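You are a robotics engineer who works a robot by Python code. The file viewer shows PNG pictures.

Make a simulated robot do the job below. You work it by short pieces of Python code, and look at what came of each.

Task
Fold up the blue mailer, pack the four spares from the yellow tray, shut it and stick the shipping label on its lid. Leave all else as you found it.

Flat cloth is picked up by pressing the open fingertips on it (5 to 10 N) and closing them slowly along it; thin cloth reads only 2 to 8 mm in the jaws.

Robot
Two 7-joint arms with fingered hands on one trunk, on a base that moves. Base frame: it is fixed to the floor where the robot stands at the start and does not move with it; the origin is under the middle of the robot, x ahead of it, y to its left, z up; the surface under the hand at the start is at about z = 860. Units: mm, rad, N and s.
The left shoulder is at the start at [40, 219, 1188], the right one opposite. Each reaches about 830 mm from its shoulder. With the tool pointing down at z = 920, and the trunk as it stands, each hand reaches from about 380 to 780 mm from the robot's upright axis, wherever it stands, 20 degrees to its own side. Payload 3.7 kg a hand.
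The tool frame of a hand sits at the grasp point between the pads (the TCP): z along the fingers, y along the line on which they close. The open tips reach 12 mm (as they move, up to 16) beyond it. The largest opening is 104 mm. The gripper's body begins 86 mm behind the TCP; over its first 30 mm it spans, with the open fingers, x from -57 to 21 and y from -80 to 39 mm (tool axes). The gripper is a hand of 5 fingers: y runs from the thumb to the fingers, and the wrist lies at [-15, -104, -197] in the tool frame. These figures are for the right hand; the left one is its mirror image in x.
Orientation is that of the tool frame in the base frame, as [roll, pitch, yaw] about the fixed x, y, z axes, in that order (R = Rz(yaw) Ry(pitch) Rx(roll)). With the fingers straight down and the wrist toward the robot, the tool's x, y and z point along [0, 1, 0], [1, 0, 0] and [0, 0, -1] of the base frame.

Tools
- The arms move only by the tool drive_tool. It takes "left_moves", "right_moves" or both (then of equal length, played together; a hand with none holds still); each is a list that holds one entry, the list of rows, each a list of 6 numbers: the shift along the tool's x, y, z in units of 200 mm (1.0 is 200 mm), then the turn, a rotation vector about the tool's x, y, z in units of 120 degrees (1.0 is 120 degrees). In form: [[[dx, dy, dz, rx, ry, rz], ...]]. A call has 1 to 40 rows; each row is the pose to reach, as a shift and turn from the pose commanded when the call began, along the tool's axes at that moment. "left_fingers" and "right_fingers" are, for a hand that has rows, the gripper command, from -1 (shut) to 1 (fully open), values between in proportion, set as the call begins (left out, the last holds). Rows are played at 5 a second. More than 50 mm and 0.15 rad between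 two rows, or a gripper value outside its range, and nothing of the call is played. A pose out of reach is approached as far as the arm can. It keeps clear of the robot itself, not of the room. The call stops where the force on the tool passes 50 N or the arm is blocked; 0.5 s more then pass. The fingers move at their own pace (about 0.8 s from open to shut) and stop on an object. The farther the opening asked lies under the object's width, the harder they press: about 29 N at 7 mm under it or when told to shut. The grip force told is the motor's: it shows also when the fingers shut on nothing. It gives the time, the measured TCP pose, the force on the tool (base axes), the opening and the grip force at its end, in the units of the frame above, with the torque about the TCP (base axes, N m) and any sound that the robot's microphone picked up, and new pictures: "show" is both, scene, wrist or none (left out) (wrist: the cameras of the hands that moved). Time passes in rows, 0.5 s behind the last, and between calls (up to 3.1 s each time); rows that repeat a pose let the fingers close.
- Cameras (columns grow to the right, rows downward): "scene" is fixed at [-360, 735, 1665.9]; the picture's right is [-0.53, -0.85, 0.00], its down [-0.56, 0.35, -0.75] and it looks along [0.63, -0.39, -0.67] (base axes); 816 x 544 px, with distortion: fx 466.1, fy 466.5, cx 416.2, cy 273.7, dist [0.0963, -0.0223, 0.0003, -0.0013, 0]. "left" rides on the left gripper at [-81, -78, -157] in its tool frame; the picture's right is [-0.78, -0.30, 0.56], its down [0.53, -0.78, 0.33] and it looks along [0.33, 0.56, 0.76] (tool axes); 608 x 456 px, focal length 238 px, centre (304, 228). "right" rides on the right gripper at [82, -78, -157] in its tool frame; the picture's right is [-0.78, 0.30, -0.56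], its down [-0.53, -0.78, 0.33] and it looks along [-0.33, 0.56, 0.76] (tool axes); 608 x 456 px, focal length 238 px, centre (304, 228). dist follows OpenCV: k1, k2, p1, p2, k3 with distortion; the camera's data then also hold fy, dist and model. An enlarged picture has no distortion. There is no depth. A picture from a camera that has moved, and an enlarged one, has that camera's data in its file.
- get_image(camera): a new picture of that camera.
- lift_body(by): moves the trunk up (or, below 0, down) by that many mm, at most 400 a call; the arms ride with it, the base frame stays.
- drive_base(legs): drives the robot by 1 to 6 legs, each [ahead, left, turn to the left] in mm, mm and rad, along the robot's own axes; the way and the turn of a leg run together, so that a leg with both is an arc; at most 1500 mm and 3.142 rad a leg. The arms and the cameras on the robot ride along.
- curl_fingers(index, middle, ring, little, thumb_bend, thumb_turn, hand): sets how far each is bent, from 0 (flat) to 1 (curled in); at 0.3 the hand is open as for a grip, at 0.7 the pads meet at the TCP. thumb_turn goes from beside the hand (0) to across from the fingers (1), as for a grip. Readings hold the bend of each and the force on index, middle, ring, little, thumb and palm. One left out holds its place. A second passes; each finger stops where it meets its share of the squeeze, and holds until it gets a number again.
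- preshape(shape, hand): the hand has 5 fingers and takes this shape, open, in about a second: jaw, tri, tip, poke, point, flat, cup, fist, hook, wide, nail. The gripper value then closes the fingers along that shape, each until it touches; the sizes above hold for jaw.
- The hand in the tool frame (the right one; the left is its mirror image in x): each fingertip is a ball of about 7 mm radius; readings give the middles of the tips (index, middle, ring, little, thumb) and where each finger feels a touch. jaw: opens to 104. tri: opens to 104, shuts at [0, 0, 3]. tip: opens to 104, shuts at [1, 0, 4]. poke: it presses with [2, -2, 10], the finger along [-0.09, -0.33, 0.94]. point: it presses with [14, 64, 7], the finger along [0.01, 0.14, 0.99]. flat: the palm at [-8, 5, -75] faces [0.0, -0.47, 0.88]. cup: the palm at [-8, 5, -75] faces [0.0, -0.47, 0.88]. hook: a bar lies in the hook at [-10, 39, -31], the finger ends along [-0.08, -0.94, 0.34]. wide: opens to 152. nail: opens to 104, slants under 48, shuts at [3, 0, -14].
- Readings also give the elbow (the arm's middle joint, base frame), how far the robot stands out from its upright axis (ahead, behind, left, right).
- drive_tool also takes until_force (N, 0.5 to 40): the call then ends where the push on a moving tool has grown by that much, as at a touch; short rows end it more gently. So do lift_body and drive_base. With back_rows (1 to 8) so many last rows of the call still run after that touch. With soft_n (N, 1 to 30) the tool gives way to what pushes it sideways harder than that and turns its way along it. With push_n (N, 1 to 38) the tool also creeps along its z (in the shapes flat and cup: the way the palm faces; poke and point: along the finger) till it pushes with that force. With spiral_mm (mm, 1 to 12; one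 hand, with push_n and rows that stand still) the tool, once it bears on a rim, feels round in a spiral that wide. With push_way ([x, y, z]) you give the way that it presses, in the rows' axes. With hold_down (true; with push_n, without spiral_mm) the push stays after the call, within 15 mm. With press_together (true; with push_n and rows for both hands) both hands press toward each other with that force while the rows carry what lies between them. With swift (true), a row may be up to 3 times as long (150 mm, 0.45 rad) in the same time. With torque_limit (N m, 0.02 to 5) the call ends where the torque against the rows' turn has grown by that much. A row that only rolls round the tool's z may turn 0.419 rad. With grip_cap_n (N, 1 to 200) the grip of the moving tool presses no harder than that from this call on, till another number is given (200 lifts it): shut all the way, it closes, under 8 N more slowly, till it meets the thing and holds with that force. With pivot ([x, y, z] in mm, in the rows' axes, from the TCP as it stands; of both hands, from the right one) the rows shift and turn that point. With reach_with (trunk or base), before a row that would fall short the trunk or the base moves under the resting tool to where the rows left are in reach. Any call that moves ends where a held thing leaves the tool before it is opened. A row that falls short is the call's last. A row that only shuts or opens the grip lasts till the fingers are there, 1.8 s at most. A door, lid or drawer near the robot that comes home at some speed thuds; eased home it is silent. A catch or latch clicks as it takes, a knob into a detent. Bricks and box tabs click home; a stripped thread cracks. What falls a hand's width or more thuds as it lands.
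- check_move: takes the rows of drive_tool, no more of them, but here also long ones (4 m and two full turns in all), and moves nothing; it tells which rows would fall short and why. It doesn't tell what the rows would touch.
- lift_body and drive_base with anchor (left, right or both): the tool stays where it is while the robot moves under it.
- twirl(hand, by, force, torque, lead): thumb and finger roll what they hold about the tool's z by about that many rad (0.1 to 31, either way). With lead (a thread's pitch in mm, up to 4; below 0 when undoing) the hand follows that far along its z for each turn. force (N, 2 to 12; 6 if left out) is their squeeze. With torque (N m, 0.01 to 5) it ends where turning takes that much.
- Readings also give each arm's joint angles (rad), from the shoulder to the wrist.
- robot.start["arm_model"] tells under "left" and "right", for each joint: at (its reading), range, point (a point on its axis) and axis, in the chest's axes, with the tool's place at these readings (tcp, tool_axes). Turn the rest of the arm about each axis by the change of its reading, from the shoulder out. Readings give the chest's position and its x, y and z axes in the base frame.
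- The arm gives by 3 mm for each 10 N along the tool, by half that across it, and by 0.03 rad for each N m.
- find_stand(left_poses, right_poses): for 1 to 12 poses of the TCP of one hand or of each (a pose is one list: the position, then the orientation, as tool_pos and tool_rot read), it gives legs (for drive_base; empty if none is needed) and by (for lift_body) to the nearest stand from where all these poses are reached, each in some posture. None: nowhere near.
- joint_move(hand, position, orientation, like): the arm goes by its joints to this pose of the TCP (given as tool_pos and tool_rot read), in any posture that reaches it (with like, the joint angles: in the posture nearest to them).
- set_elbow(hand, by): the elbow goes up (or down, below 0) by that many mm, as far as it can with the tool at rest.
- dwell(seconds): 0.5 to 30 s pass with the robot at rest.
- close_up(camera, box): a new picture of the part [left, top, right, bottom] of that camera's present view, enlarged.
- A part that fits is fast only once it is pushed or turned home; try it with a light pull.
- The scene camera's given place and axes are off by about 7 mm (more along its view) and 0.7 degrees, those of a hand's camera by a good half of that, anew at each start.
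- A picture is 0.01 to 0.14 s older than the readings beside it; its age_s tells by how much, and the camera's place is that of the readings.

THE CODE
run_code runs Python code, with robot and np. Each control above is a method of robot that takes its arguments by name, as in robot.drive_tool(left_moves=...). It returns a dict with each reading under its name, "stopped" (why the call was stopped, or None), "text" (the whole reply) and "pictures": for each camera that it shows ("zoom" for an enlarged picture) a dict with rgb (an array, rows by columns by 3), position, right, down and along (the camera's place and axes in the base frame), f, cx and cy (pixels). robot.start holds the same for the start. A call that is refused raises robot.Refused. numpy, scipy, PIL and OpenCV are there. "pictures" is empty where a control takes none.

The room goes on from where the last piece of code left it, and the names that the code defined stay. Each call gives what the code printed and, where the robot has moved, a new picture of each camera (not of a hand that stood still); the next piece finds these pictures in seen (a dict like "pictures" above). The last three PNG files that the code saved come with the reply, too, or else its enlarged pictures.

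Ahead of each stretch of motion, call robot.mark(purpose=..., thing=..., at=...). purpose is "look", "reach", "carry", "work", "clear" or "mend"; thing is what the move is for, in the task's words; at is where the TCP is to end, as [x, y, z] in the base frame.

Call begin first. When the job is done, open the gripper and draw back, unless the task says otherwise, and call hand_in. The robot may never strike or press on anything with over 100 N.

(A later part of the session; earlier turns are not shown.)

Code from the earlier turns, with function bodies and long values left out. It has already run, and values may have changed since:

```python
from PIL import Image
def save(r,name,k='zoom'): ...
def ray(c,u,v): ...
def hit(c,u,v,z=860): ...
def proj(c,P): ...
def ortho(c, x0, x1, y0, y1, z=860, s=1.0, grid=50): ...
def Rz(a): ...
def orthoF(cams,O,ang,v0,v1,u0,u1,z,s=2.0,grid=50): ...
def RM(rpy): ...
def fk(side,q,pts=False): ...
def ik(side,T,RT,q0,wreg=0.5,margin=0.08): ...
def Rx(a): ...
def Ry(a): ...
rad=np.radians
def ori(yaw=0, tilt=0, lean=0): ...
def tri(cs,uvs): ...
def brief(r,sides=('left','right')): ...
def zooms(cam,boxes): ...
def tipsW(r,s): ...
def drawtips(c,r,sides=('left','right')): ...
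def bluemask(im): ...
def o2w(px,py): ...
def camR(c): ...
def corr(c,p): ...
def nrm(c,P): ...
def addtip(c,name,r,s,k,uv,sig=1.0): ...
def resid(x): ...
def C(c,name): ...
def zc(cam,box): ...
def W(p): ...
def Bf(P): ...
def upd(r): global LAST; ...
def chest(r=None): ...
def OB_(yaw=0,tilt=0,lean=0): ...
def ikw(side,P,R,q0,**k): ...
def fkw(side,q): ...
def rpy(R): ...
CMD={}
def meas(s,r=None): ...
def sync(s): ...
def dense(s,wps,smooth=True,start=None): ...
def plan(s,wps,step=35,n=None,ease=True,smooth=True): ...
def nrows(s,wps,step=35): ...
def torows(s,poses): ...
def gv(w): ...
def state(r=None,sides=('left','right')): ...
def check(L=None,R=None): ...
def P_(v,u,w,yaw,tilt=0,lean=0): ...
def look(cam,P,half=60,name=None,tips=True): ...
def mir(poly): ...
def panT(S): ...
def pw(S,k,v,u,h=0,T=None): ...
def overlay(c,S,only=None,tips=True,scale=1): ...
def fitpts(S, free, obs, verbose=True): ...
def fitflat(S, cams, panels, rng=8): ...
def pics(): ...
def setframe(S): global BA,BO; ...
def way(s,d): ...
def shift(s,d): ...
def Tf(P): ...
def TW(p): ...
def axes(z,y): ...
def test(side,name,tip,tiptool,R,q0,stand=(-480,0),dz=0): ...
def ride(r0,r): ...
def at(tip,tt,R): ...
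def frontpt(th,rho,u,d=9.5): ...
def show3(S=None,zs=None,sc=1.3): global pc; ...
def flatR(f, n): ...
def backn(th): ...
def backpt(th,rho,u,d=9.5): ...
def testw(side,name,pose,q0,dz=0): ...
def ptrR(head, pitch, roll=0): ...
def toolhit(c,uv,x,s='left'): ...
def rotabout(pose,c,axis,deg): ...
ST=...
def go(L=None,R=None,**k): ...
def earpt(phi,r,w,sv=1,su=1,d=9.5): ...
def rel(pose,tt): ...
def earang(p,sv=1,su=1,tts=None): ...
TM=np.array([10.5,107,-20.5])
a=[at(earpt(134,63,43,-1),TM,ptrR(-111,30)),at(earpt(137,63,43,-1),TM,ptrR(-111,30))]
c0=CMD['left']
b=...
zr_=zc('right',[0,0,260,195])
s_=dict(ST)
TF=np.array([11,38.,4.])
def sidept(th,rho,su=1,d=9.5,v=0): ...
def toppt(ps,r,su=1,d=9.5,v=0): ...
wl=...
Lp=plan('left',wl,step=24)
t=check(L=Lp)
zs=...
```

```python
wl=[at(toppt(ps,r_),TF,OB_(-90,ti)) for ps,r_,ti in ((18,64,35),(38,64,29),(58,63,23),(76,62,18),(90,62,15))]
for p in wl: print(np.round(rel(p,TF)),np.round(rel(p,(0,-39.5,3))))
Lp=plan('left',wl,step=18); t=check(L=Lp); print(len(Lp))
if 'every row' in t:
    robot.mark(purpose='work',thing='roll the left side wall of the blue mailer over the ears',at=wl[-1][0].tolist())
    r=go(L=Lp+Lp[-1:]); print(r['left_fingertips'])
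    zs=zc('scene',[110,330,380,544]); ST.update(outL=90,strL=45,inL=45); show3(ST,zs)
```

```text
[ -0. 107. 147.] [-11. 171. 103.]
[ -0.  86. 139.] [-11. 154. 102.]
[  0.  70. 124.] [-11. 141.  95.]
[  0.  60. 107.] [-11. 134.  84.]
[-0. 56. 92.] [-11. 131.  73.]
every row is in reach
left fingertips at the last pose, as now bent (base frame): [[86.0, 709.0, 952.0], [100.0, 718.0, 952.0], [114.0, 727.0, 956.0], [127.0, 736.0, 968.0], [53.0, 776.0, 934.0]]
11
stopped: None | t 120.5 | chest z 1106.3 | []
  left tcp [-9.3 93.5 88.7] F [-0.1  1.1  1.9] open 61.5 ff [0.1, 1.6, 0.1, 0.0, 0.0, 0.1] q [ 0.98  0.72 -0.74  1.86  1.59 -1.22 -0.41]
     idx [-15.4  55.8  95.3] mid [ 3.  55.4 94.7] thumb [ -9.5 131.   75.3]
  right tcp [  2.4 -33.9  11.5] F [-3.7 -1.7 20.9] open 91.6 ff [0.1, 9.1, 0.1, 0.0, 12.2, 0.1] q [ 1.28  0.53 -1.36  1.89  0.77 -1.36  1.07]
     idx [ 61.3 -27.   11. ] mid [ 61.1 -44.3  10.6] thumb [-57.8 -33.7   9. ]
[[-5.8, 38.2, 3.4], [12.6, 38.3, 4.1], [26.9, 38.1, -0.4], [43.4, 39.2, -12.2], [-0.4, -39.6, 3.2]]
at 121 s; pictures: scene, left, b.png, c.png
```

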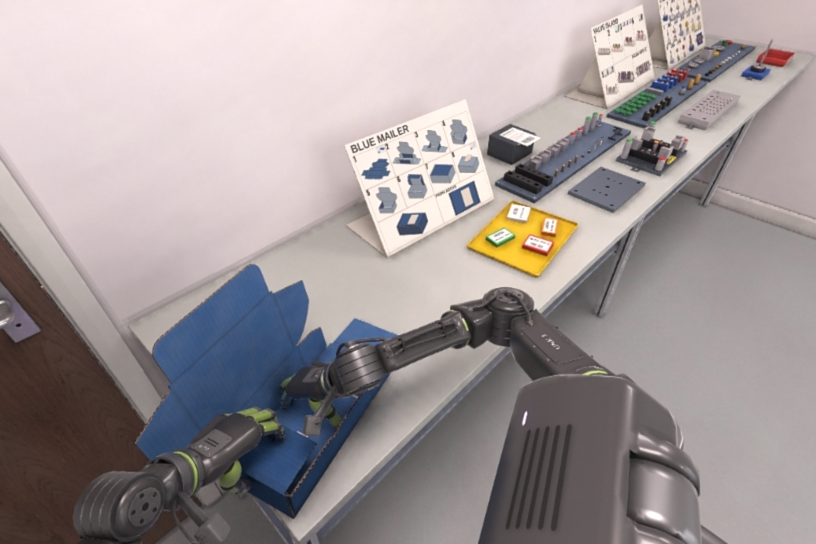

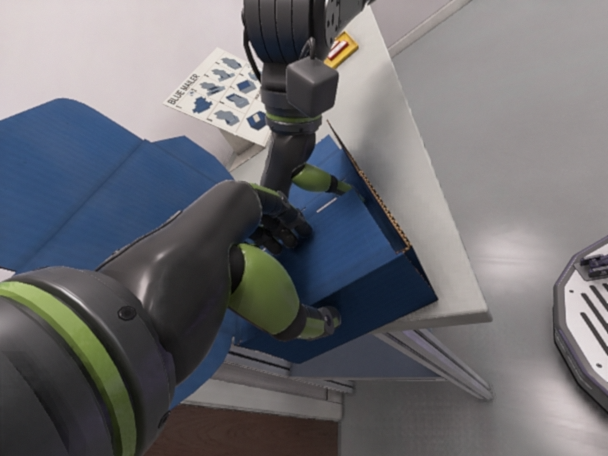

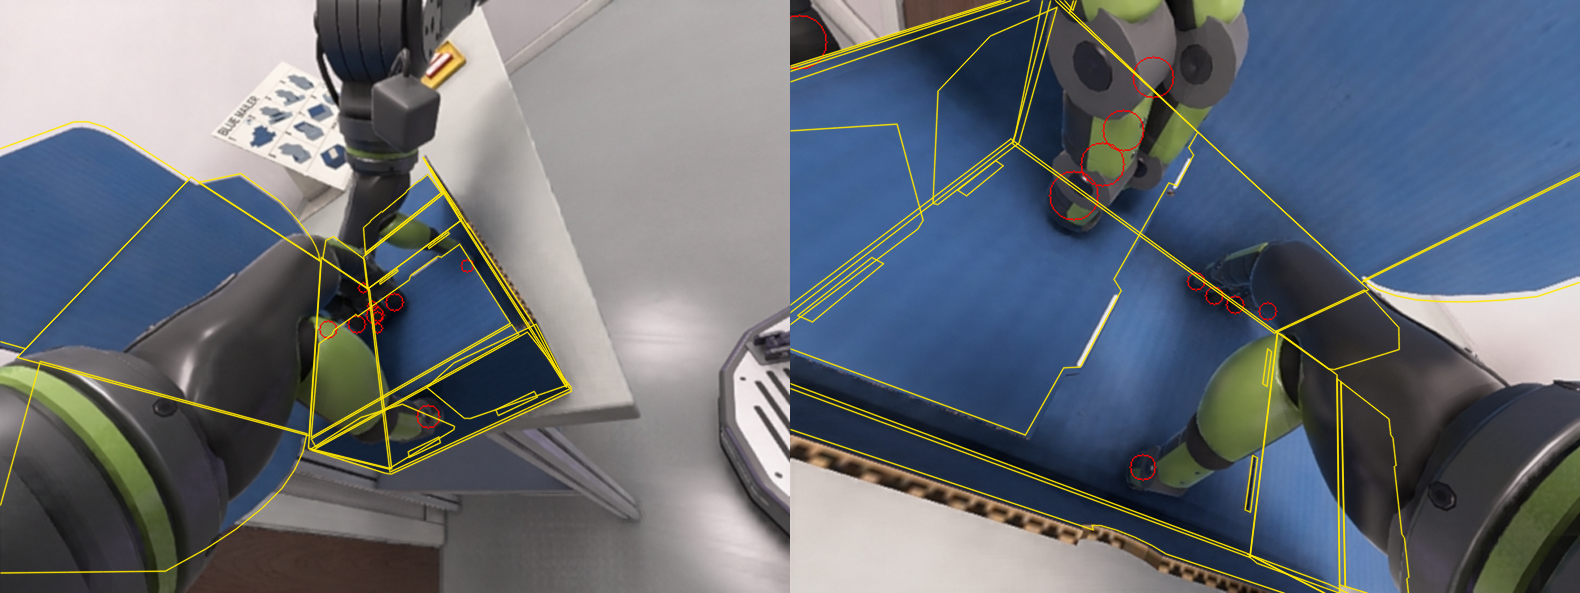

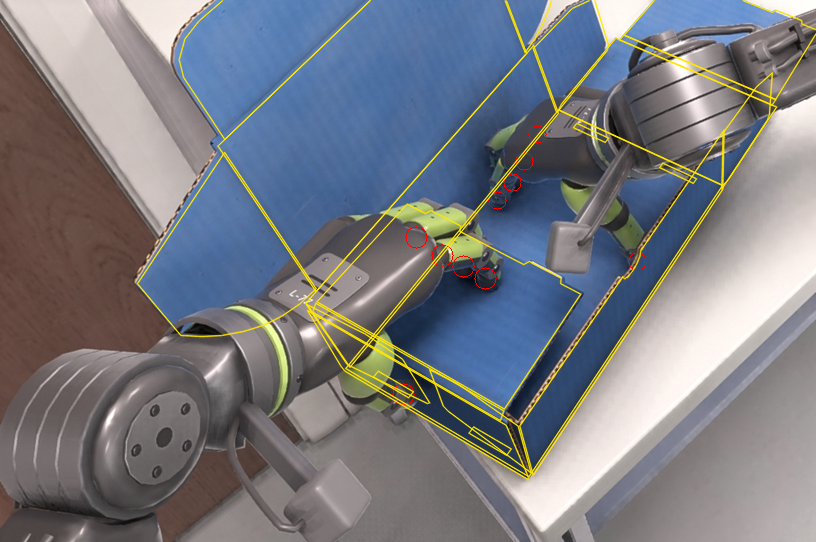

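```python
def thumbat(u,w,opening,tilt,su=1,v=0):
    R=OB_(-90*su,tilt); tt=np.array([0,-(opening/2+8.4),3.2])
    return at((v-11,su*u,w),tt,R)
wl=[thumbat(129,58,62,13),thumbat(128.5,38,62,10)]
r=go(L=plan('left',wl,step=14))
r=go(L=[thumbat(129.5,36,46,7),thumbat(128.5,34,46,6),thumbat(128.5,34,46,6)],lw=46,grip_cap_n=12)
r=go(L=[thumbat(129.5,33,30,4),thumbat(128.5,31,30,3),thumbat(128.5,31,30,3)],lw=30)
print(r['left_fingertips'])
zs=zc('scene',[110,330,380,544]); ST.update(outL=90,strL=79,inL=79); show3(ST,zs)
```

```text
stopped: None | t 124.1 | chest z 1106.3 | []
  left tcp [-10.3  88.6  49. ] F [-0.4 -0.2  1.8] open 61.7 ff [0.7, 1.1, 0.0, 0.0, 0.1, 0.1] q [ 0.96  0.7  -0.82  1.84  1.51 -1.23 -0.41]
     idx [-16.3  50.5  52.2] mid [ 0.7 50.4 52. ] thumb [-10.4 127.1  39. ]
  right tcp [  2.2 -33.7  11.7] F [-2.1 -1.6 21.7] open 92.3 ff [0.1, 8.5, 0.0, 0.0, 13.5, 0.0] q [ 1.28  0.53 -1.36  1.89  0.76 -1.36  1.07]
     idx [ 61.1 -26.5  11.4] mid [ 61.2 -44.4  10.4] thumb [-57.9 -33.8   8.9]
stopped: None | t 125.2 | chest z 1106.3 | []
  left tcp [-11.3  98.3  40.5] F [0.6 1.3 1. ] open 51.3 ff [1.2, 0.7, 0.0, 0.1, 2.9, 0.1] q [ 0.99  0.69 -0.84  1.84  1.48 -1.27 -0.39]
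     idx [-17.3  62.7  40.2] mid [-0.5 64.3 40.1] thumb [-11.1 128.9  34.2]
  right tcp [  2.3 -33.8  11.4] F [-2.5 -2.  20.9] open 91.5 ff [0.0, 7.3, 0.1, 0.0, 14.8, 0.0] q [ 1.28  0.53 -1.36  1.89  0.77 -1.36  1.07]
     idx [ 61.2 -26.8  10.7] mid [ 61.5 -43.6  10.8] thumb [-57.9 -33.8   9.1]
stopped: None | t 126.4 | chest z 1105.6 | []
  left tcp [-11.5 107.7  36.6] F [0.6 5.1 3.1] open 33.2 ff [1.5, 0.7, 0.0, 0.1, 8.6, 0.0] q [ 1.01  0.7  -0.87  1.83  1.47 -1.32 -0.37]
     idx [-16.3  85.9  34.6] mid [-0.2 85.1 34.6] thumb [-11.4 127.6  33.6]
  right tcp [  2.3 -33.5  11.7] F [-2.9 -1.1 21.4] open 92.4 ff [0.1, 8.4, 0.0, 0.0, 13.8, 0.0] q [ 1.28  0.53 -1.36  1.89  0.76 -1.36  1.07]
     idx [ 61.2 -26.6  11.4] mid [ 61.7 -44.2  10.2] thumb [-57.7 -34.    9.8]
[[-4.7, 21.7, 3.1], [11.4, 22.5, 3.1], [27.0, 28.1, 0.4], [42.9, 23.5, -12.3], [0.0, -20.0, 2.0]]
at 127 s; pictures: scene, left, b.png, c.png
```

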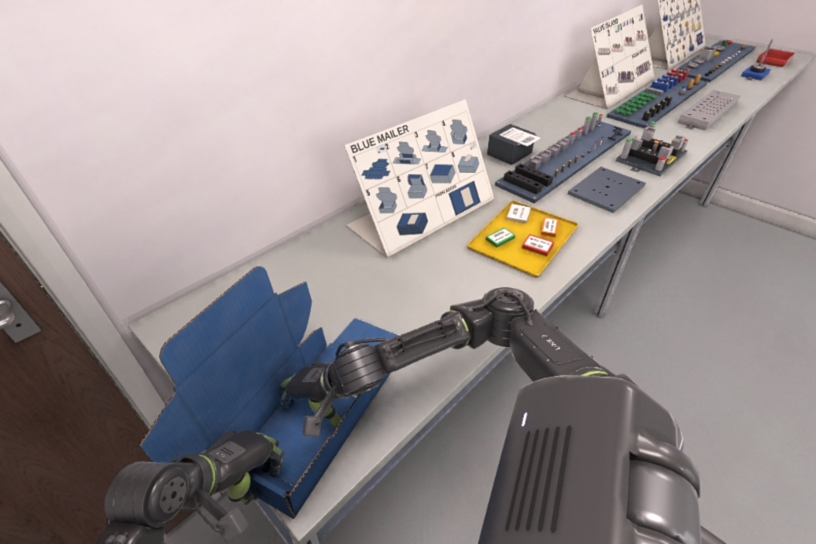

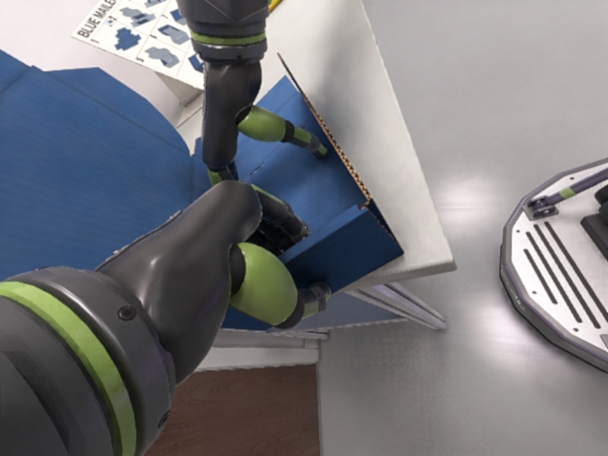

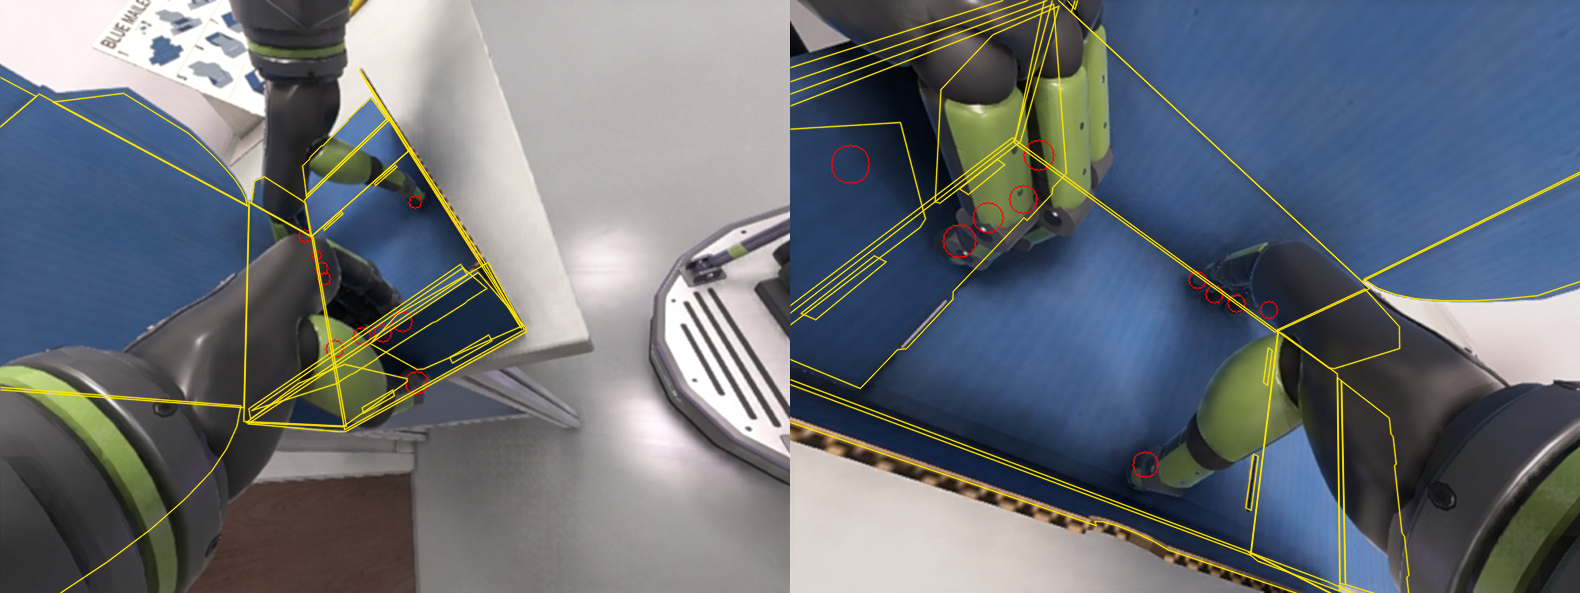

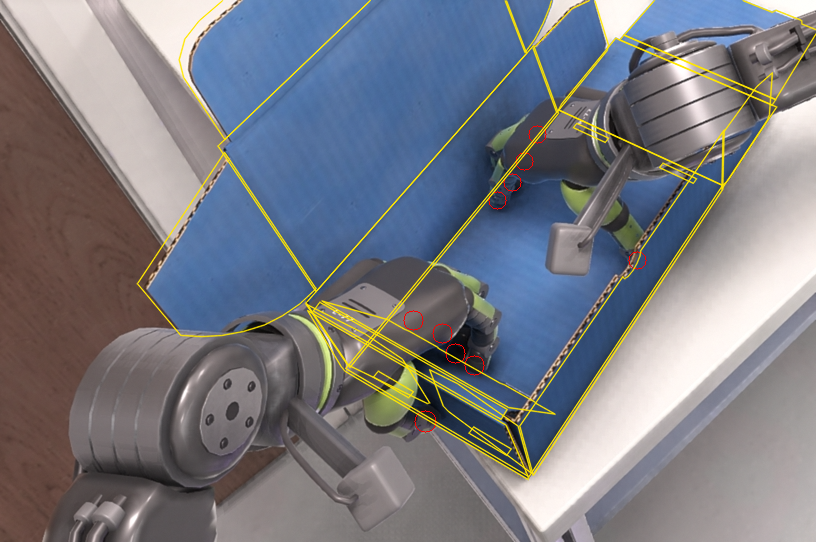

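```python
sync('left')
r=go(L=[P_(-11,110.5,34,-90,2),P_(-11,113.5,33,-90,1),P_(-11,115,32,-90,0),P_(-11,115,32,-90,0),P_(-11,115,32,-90,0)],lw=0,grip_cap_n=24)
print(r['text'][:120],r['left_fingertips'],r['left_gripper_force'],[k for k in r if 'sound' in k or 'heard' in k])
zs=zc('scene',[110,330,380,544]); ST.update(outL=90,strL=90,inL=90); show3(ST,zs)
a=zc('right',[0,60,260,255]); Image.fromarray(a['rgb']).save('a.png')
```

```text
stopped: None | t 129.8 | chest z 1106.6 | []
  left tcp [-10.9 111.   35.4] F [-1.1 -0.9  6.1] open 23.6 ff [11.2, 6.3, 3.0, 0.0, 18.9, 0.0] q [ 1.02  0.7  -0.88  1.84  1.46 -1.35 -0.36]
     idx [-16.7  91.5  32.4] mid [ 0.8 91.4 32.4] thumb [-10.8 126.2  33.6]
  right tcp [  2.  -34.1  11.6] F [-0.6 -0.8 22. ] open 92.2 ff [0.1, 5.2, 0.2, 0.0, 17.0, 0.1] q [ 1.28  0.53 -1.36  1.89  0.76 -1.36  1.07]
     idx [ 60.9 -27.1  11.2] mid [ 61.5 -44.7  10. ] thumb [-58.  -33.4   9.1]
clock: 129.8
left_tool_pos: [62.3, 760.1, 895.4]
left_tool_rot: [3.13, -0.003, 0.531]
left_contact_force: [-0.5, -1.3, 6 [[-5.8, 19.4, 3.2], [11.7, 19.5, 3.3], [27.0, 19.6, 0.4], [41.7, 19.1, -11.8], [0.0, -15.3, 1.6]] 24.0 []
at 131 s; pictures: scene, left, b.png, c.png, a.png
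```

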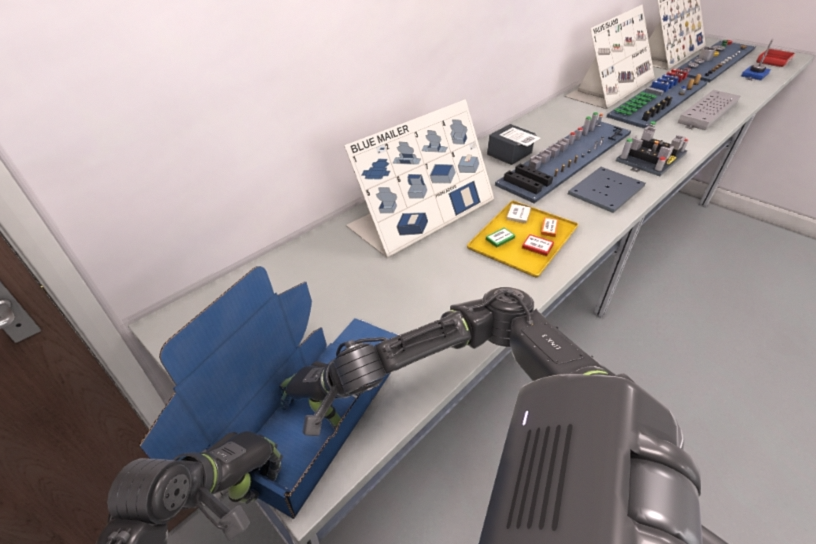

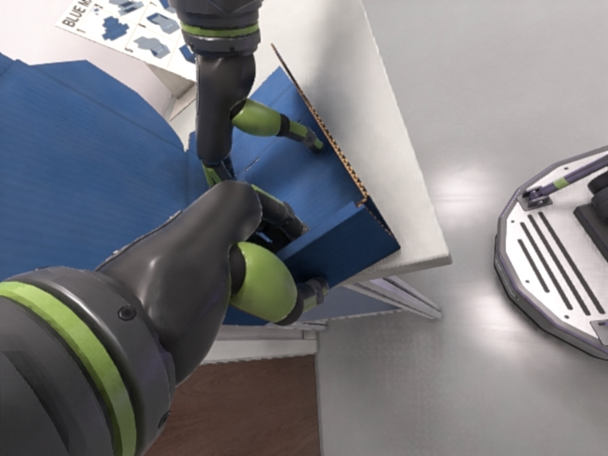

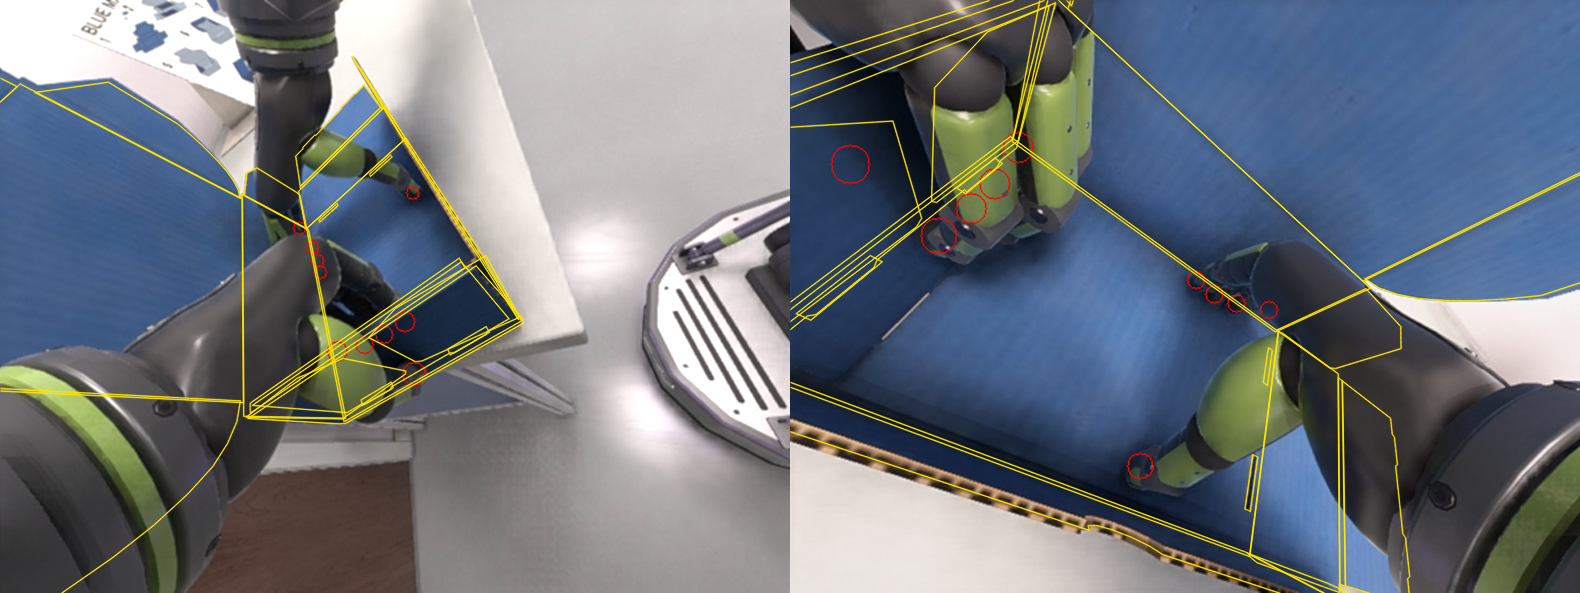

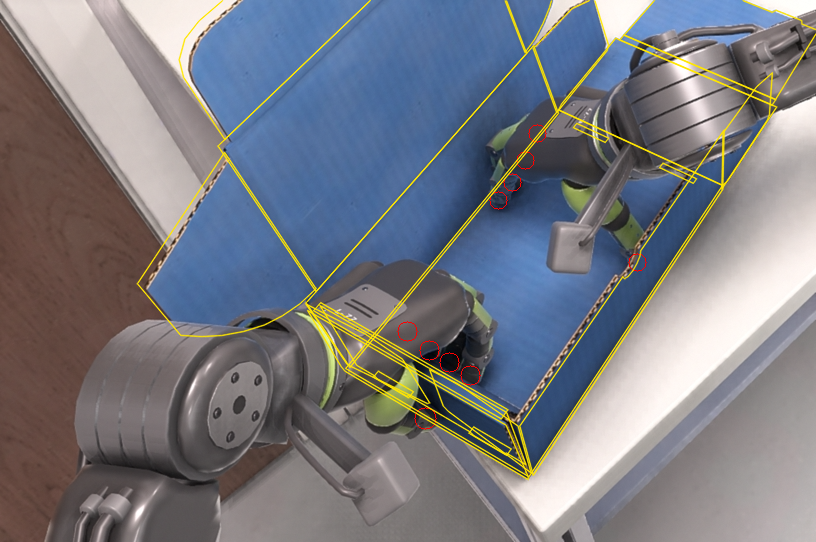

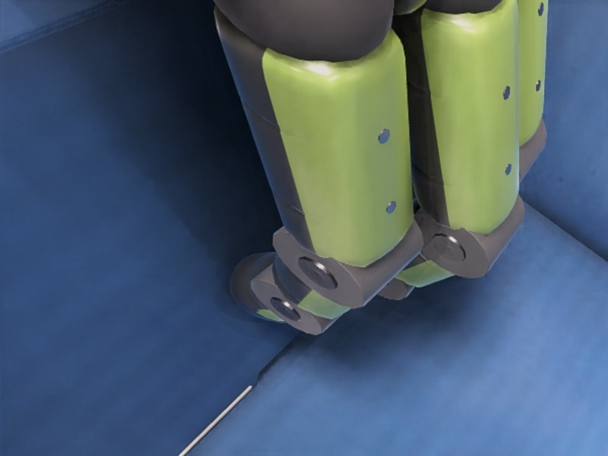

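```python
print(np.round(Bf(CMD['left'][0]),1))
r=go(L=[P_(-11,115,35,-90,2),P_(-11,115.5,37,-90,4),P_(-11,116,38,-90,6),P_(-11,116,38,-90,6),P_(-11,116,38,-90,6)],lw=0,grip_cap_n=200)
print(r['left_fingertips'],r['left_gripper_force'],[l for l in r['text'].split('\n') if not l.startswith(('left_','right_'))])
a=zc('right',[0,100,260,295]); Image.fromarray(a['rgb']).save('a.png')
```

```text
[-11. 115.  32.]
stopped: None | t 134.3 | chest z 1106.2 | []
  left tcp [-10.  116.2  34.1] F [-0.4  4.6 -0.9] open 11.3 ff [9.3, 5.6, 1.2, 2.1, 23.0, 0.0] q [ 0.96  0.74 -0.83  1.86  1.5  -1.27 -0.41]
     idx [-14.5 106.3  33.6] mid [  1.3 105.1  33. ] thumb [ -8.8 123.9  32.4]
  right tcp [  2.8 -33.7  12.5] F [-2.7 -3.2 22.4] open 92.0 ff [0.1, 8.3, 0.1, 0.0, 14.3, 0.0] q [ 1.28  0.53 -1.36  1.89  0.76 -1.36  1.07]
     idx [ 61.8 -26.9  12.3] mid [ 61.7 -46.4  10.4] thumb [-57.  -33.1  10.5]
[[-4.5, 9.8, 1.5], [11.3, 11.0, 2.2], [27.6, 11.7, -0.7], [42.8, 11.8, -12.3], [1.2, -7.8, 0.9]] 28.6 ['clock: 134.3', "left joints allow a turn about the tool's z of: [2.793, -2.967]", 'trunk travel left (down, up): [-345.0, 126.0]', 'robot x, y, heading: [-352.2, 546.2, 0.269]', 'stands out: [584.0, 378.0, 502.0, 427.0]', 'chest position: [-352.9, 546.4, 1106.2]', 'chest axes: [[0.9648, 0.2629, 0.0002], [-0.2629, 0.9648, -0.0011], [-0.0005, 0.001, 1.0]]']
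at 134 s; pictures: scene, left, a.png
```

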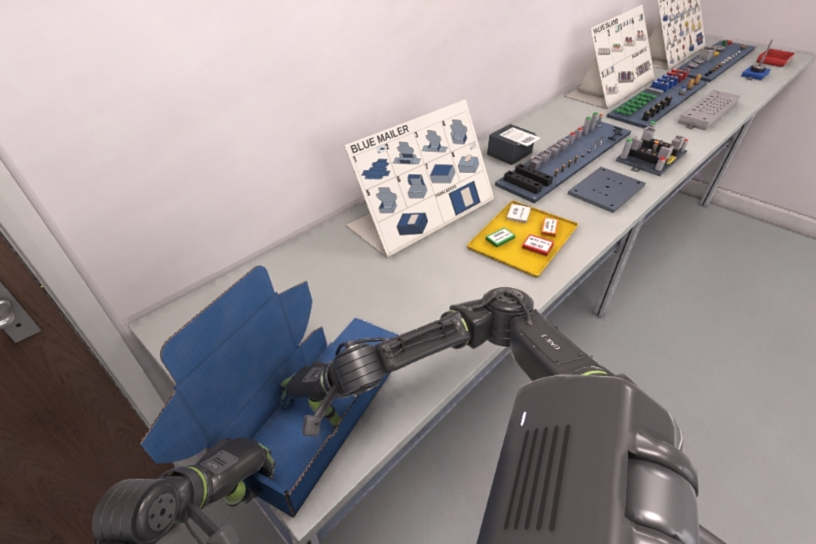

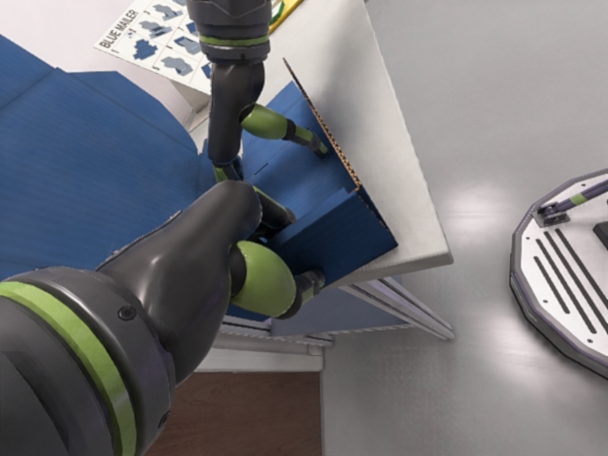

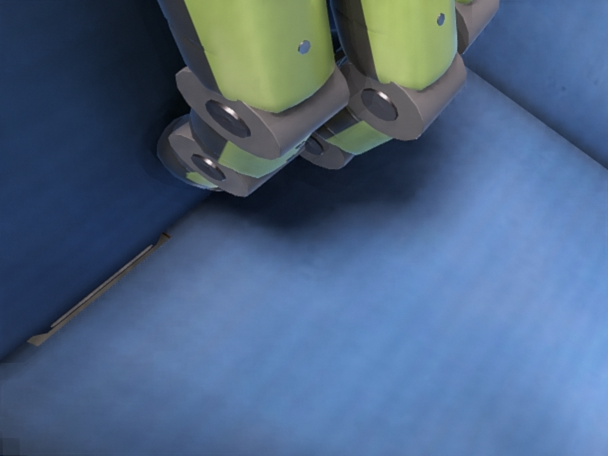

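```python
print(r['text']); print(r.keys())
a=look('right',W((-40,111,2)),22,'a.png',tips=False); b=look('scene',W((-30,112,40)),70,'b.png',tips=False); c=look('left',W((-50,116,50)),60,'c.png',tips=False)
```

```text
clock: 134.3
left_tool_pos: [60.4, 765.1, 894.1]
left_tool_rot: [3.044, -0.002, 0.535]
left_contact_force: [-2.7, 3.8, -0.9]
left_mean force: [-2.28, 4.23, -0.01]
left_ft_torque: [0.07, 0.08, -0.14]
left_gripper_width: 11.3
left_gripper_force: 28.6
left_shape: jaw
left_bend: [0.7, 0.69, 0.68, 0.68, 0.67, 1.0]
left_finger forces: [9.3, 5.6, 1.2, 2.1, 23.0, 0.0]
left_fingertips: [[-4.5, 9.8, 1.5], [11.3, 11.0, 2.2], [27.6, 11.7, -0.7], [42.8, 11.8, -12.3], [1.2, -7.8, 0.9]]
left_touch: [[-5.4, 5.6, 2.2], [11.1, 5.9, 2.6], [27.5, 6.2, -1.9], [43.6, 8.1, -13.3], [1.3, -2.9, 2.1]]
left_joint angles: [0.958, 0.742, -0.829, 1.859, 1.499, -1.271, -0.41]
left_elbow: [-223.6, 1018.0, 975.2]
right_tool_pos: [147.8, 642.6, 872.5]
right_tool_rot: [3.103, -0.002, 2.108]
right_contact_force: [-0.7, -4.1, 22.4]
right_mean force: [-0.69, -3.6, 22.43]
right_still pressing with: 22
right_ft_torque: [-0.27, 0.38, 0.07]
right_gripper_width: 92.0
right_gripper_force: 0.0
right_shape: jaw
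right_bend: [0.31, 0.3, 0.3, 0.3, 0.38, 0.97]
right_finger forces: [0.1, 8.3, 0.1, 0.0, 14.3, 0.0]
right_fingertips: [[6.6, 58.9, 2.5], [-12.9, 58.7, 4.3], [-28.6, 60.6, -0.3], [-43.2, 56.7, -19.6], [0.8, -59.9, -0.3]]
right_touch: [-, [-10.3, 62.1, 11.8], -, -, [2.9, -67.2, 6.3]]
right_joint angles: [1.281, 0.529, -1.358, 1.892, 0.759, -1.361, 1.073]
right_elbow: [46.9, 281.1, 1028.7]
left joints allow a turn about the tool's z of: [2.793, -2.967]
trunk travel left (down, up): [-345.0, 126.0]
robot x, y, heading: [-352.2, 546.2, 0.269]
stands out: [584.0, 378.0, 502.0, 427.0]
chest position: [-352.9, 546.4, 1106.2]
chest axes: [[0.9648, 0.2629, 0.0002], [-0.2629, 0.9648, -0.0011], [-0.0005, 0.001, 1.0]]
dict_keys(['stopped', 'text', 'clock', 'left_tool_pos', 'left_tool_rot', 'left_contact_force', 'left_mean force', 'left_ft_torque', 'left_gripper_width', 'left_gripper_force', 'left_shape', 'left_bend', 'left_finger forces', 'left_fingertips', 'left_touch', 'left_joint angles', 'left_elbow', 'right_tool_pos', 'right_tool_rot', 'right_contact_force', 'right_mean force', 'right_still pressing with', 'right_ft_torque', 'right_gripper_width', 'right_gripper_force', 'right_shape', 'right_bend', 'right_finger forces', 'right_fingertips', 'right_touch', 'right_joint angles', 'right_elbow', "left joints allow a turn about the tool's z of", 'trunk travel left (down, up)', 'robot x, y, heading', 'stands out', 'chest position', 'chest axes', 'pictures'])
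at 137 s; pictures: a.png, b.png, c.png
```

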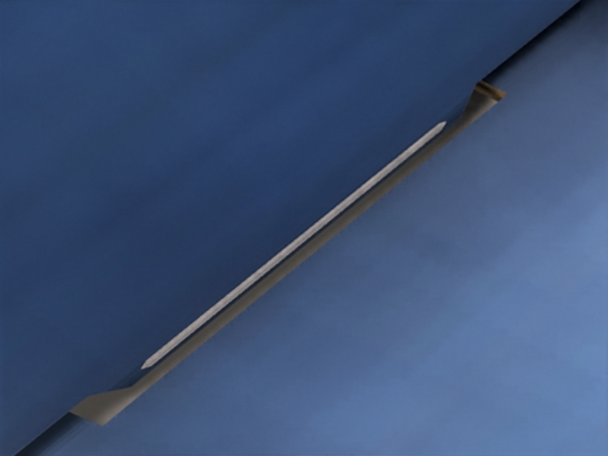

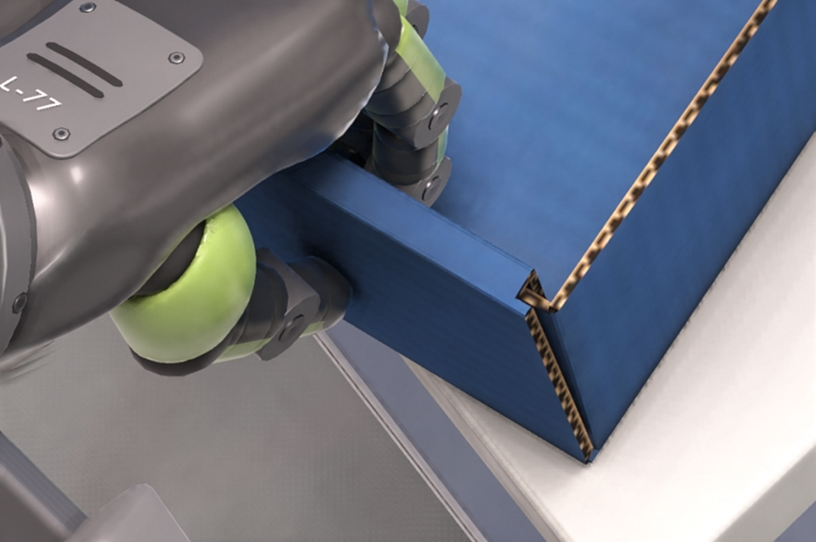

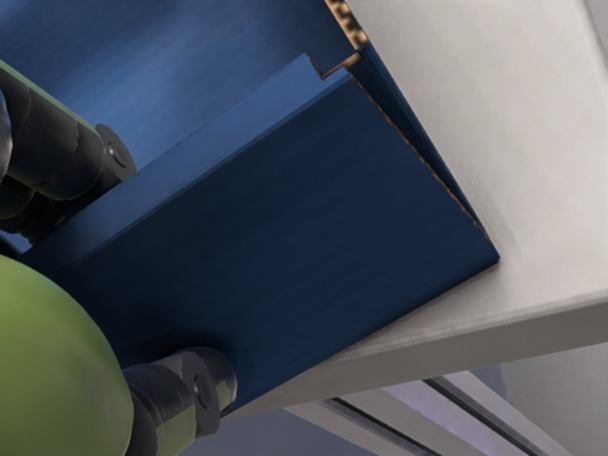

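```python
def notes(r): return [l for l in r['text'].split('\n') if not l.startswith(('left_','right_','clock','trunk','robot x','stands','chest','left joints','right joints'))]
r=go(L=[P_(-11,116,35,-90,3),P_(-11,116,32,-90,0),P_(-11,116,30,-90,-2),P_(-11,116,30,-90,-2)]); print(notes(r))
a=look('right',W((-40,111,2)),22,'a.png',tips=False)
robot.mark(purpose='clear',thing='left side wall of the blue mailer',at=W((-11,115,36)).tolist())
r=go(L=[P_(-11,115.5,33,-90,0),P_(-11,115,35,-90,0),P_(-11,115,36,-90,0)],lw=34); print(notes(r))
b=look('right',W((-40,111,2)),22,'b.png',tips=False); c=look('scene',W((0,112,40)),110,'c.png',tips=False)
```

```text
stopped: None | t 140.0 | chest z 1106.8 | ['heard: click, click']
  left tcp [-10.  114.8  35.3] F [-0.   6.1  8.9] open 9.2 ff [9.0, 6.2, 2.2, 0.6, 23.7, 0.0] q [ 1.04  0.68 -0.9   1.82  1.44 -1.38 -0.34]
     idx [-16.4 105.8  32.5] mid [  1.2 104.2  33.5] thumb [ -9.8 123.6  32.7]
  right tcp [  2.  -36.1  12.2] F [-1.5 -3.7 21.8] open 92.0 ff [0.0, 7.9, 0.0, 0.0, 14.0, 0.0] q [ 1.28  0.53 -1.36  1.89  0.76 -1.36  1.07]
     idx [ 60.9 -29.4  11.9] mid [ 60.4 -47.1  10.4] thumb [-57.9 -35.4  10.2]
['heard: click, click']
stopped: None | t 141.4 | chest z 1107.7 | ['heard: click, click']
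  left tcp [-10.1 111.4  35.2] F [ 0.2 -0.  -0.1] open 33.0 ff [0.0, 0.0, 0.1, 0.0, 0.0, 0.0] q [ 1.04  0.7  -0.9   1.84  1.46 -1.34 -0.35]
     idx [-15.8  88.1  30.9] mid [ 1.2 87.7 31.6] thumb [ -9.8 136.1  32.1]
  right tcp [  2.4 -36.   12.1] F [-1.2 -2.3 22.4] open 92.6 ff [0.0, 7.6, 0.0, 0.1, 14.9, 0.0] q [ 1.28  0.53 -1.36  1.89  0.76 -1.36  1.07]
     idx [ 61.3 -29.2  11.8] mid [ 60.8 -46.9  10.2] thumb [-56.8 -35.7   9.4]
['heard: click, click']
at 142 s; pictures: scene, left, a.png, b.png, c.png
```

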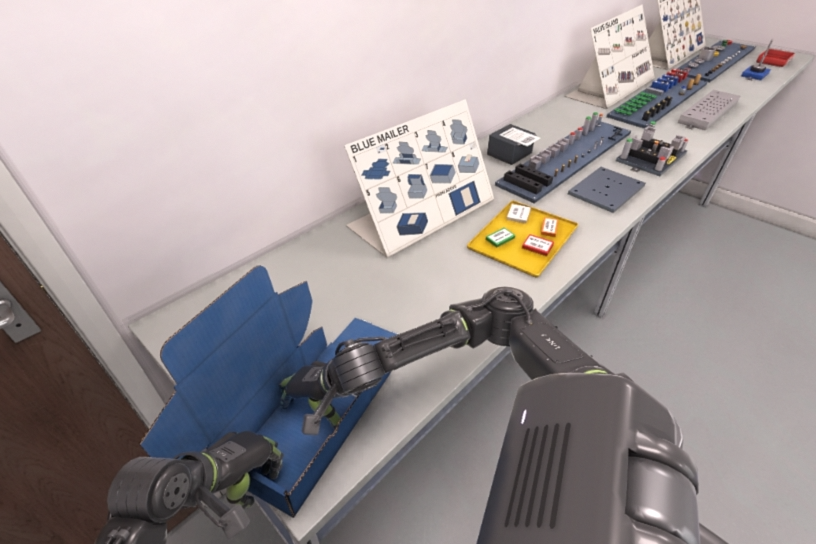

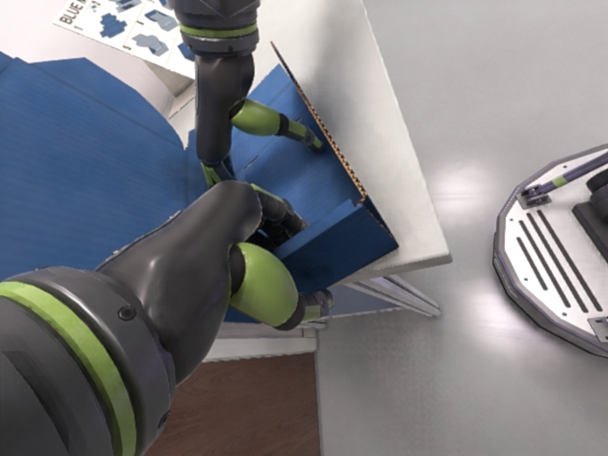

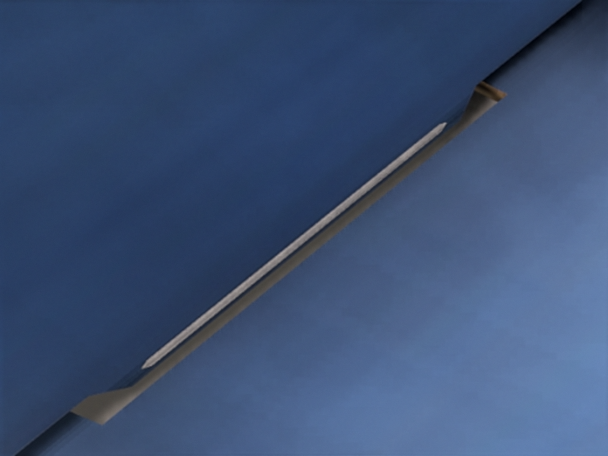

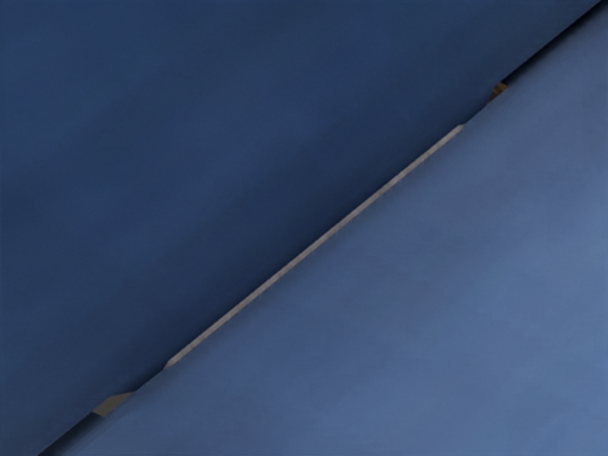

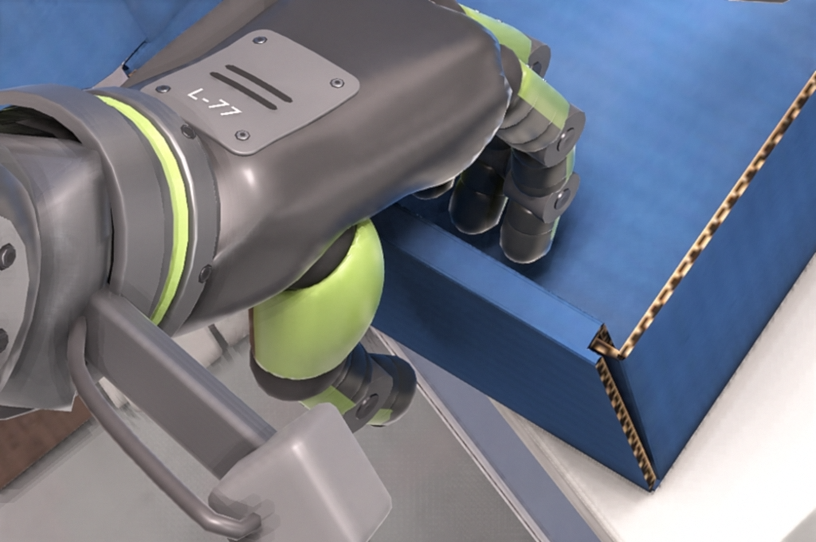

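```python
ST['x'],ST['y']=W((0.3,-2.2,0))[:2]; ST.update(eFL=90,eBL=90,back=87); setframe(ST)
sync('right'); sync('left')
robot.mark(purpose='reach',thing='left wall of the blue mailer',at=W((-11,115,36)).tolist())
wr=[P_(1,-34,45,0,2),P_(-4,-36,100,2,2),P_(-40,-70,128,15,3),P_(-85,-170,135,40,6)]
Rp=plan('right',wr,step=38); Lp=[P_(-10,115,35,-90,0)]*len(Rp)
t=check(Lp,Rp)
if 'every row' in t:
    r=go(Lp,Rp,lw=0,grip_cap_n=16); print(notes(r))
    zs=zc('scene',[110,240,440,544]); ST=fitflat(ST,[zs],['outR','inR'],6); show3(ST,zs)
```

```text
every row is in reach
left fingertips at the last pose, as now bent (base frame): [[69.0, 739.0, 893.0], [83.0, 748.0, 892.0], [97.0, 755.0, 895.0], [112.0, 762.0, 908.0], [49.0, 784.0, 893.0]]
right fingertips at the last pose, as now bent (base frame): [[155.0, 537.0, 992.0], [171.0, 531.0, 992.0], [187.0, 526.0, 996.0], [199.0, 516.0, 1014.0], [120.0, 423.0, 983.0]]
stopped: None | t 145.3 | chest z 1108.4 | []
  left tcp [-10.6 114.6  35.7] F [ 0.6 -0.5 -0.3] open 3.4 ff [9.2, 3.9, 1.2, 0.9, 15.0, 0.0] q [ 1.03  0.71 -0.9   1.84  1.46 -1.35 -0.34]
     idx [-17.4 105.   32.2] mid [  1.1 106.4  32.8] thumb [-12.  125.8  32.3]
  right tcp [ -87.7 -168.8  129.5] F [-0.3  0.3 -0.6] open 101.2 ff [0.0, 0.0, 0.0, 0.0, 0.0, 0.0] q [ 1.3   1.1  -1.01  1.96  1.68 -1.17 -0.14]
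     idx [ -46.7 -126.1  132.9] mid [ -35.7 -140.   131.3] thumb [-132.3 -206.   121.9]
[]
flat fit 5 pts, median res 0.08 {'x': np.float64(121.3), 'y': np.float64(662.2), 'a': np.float64(36.03)}
at 145 s; pictures: scene, right, left, b.png, c.png
```

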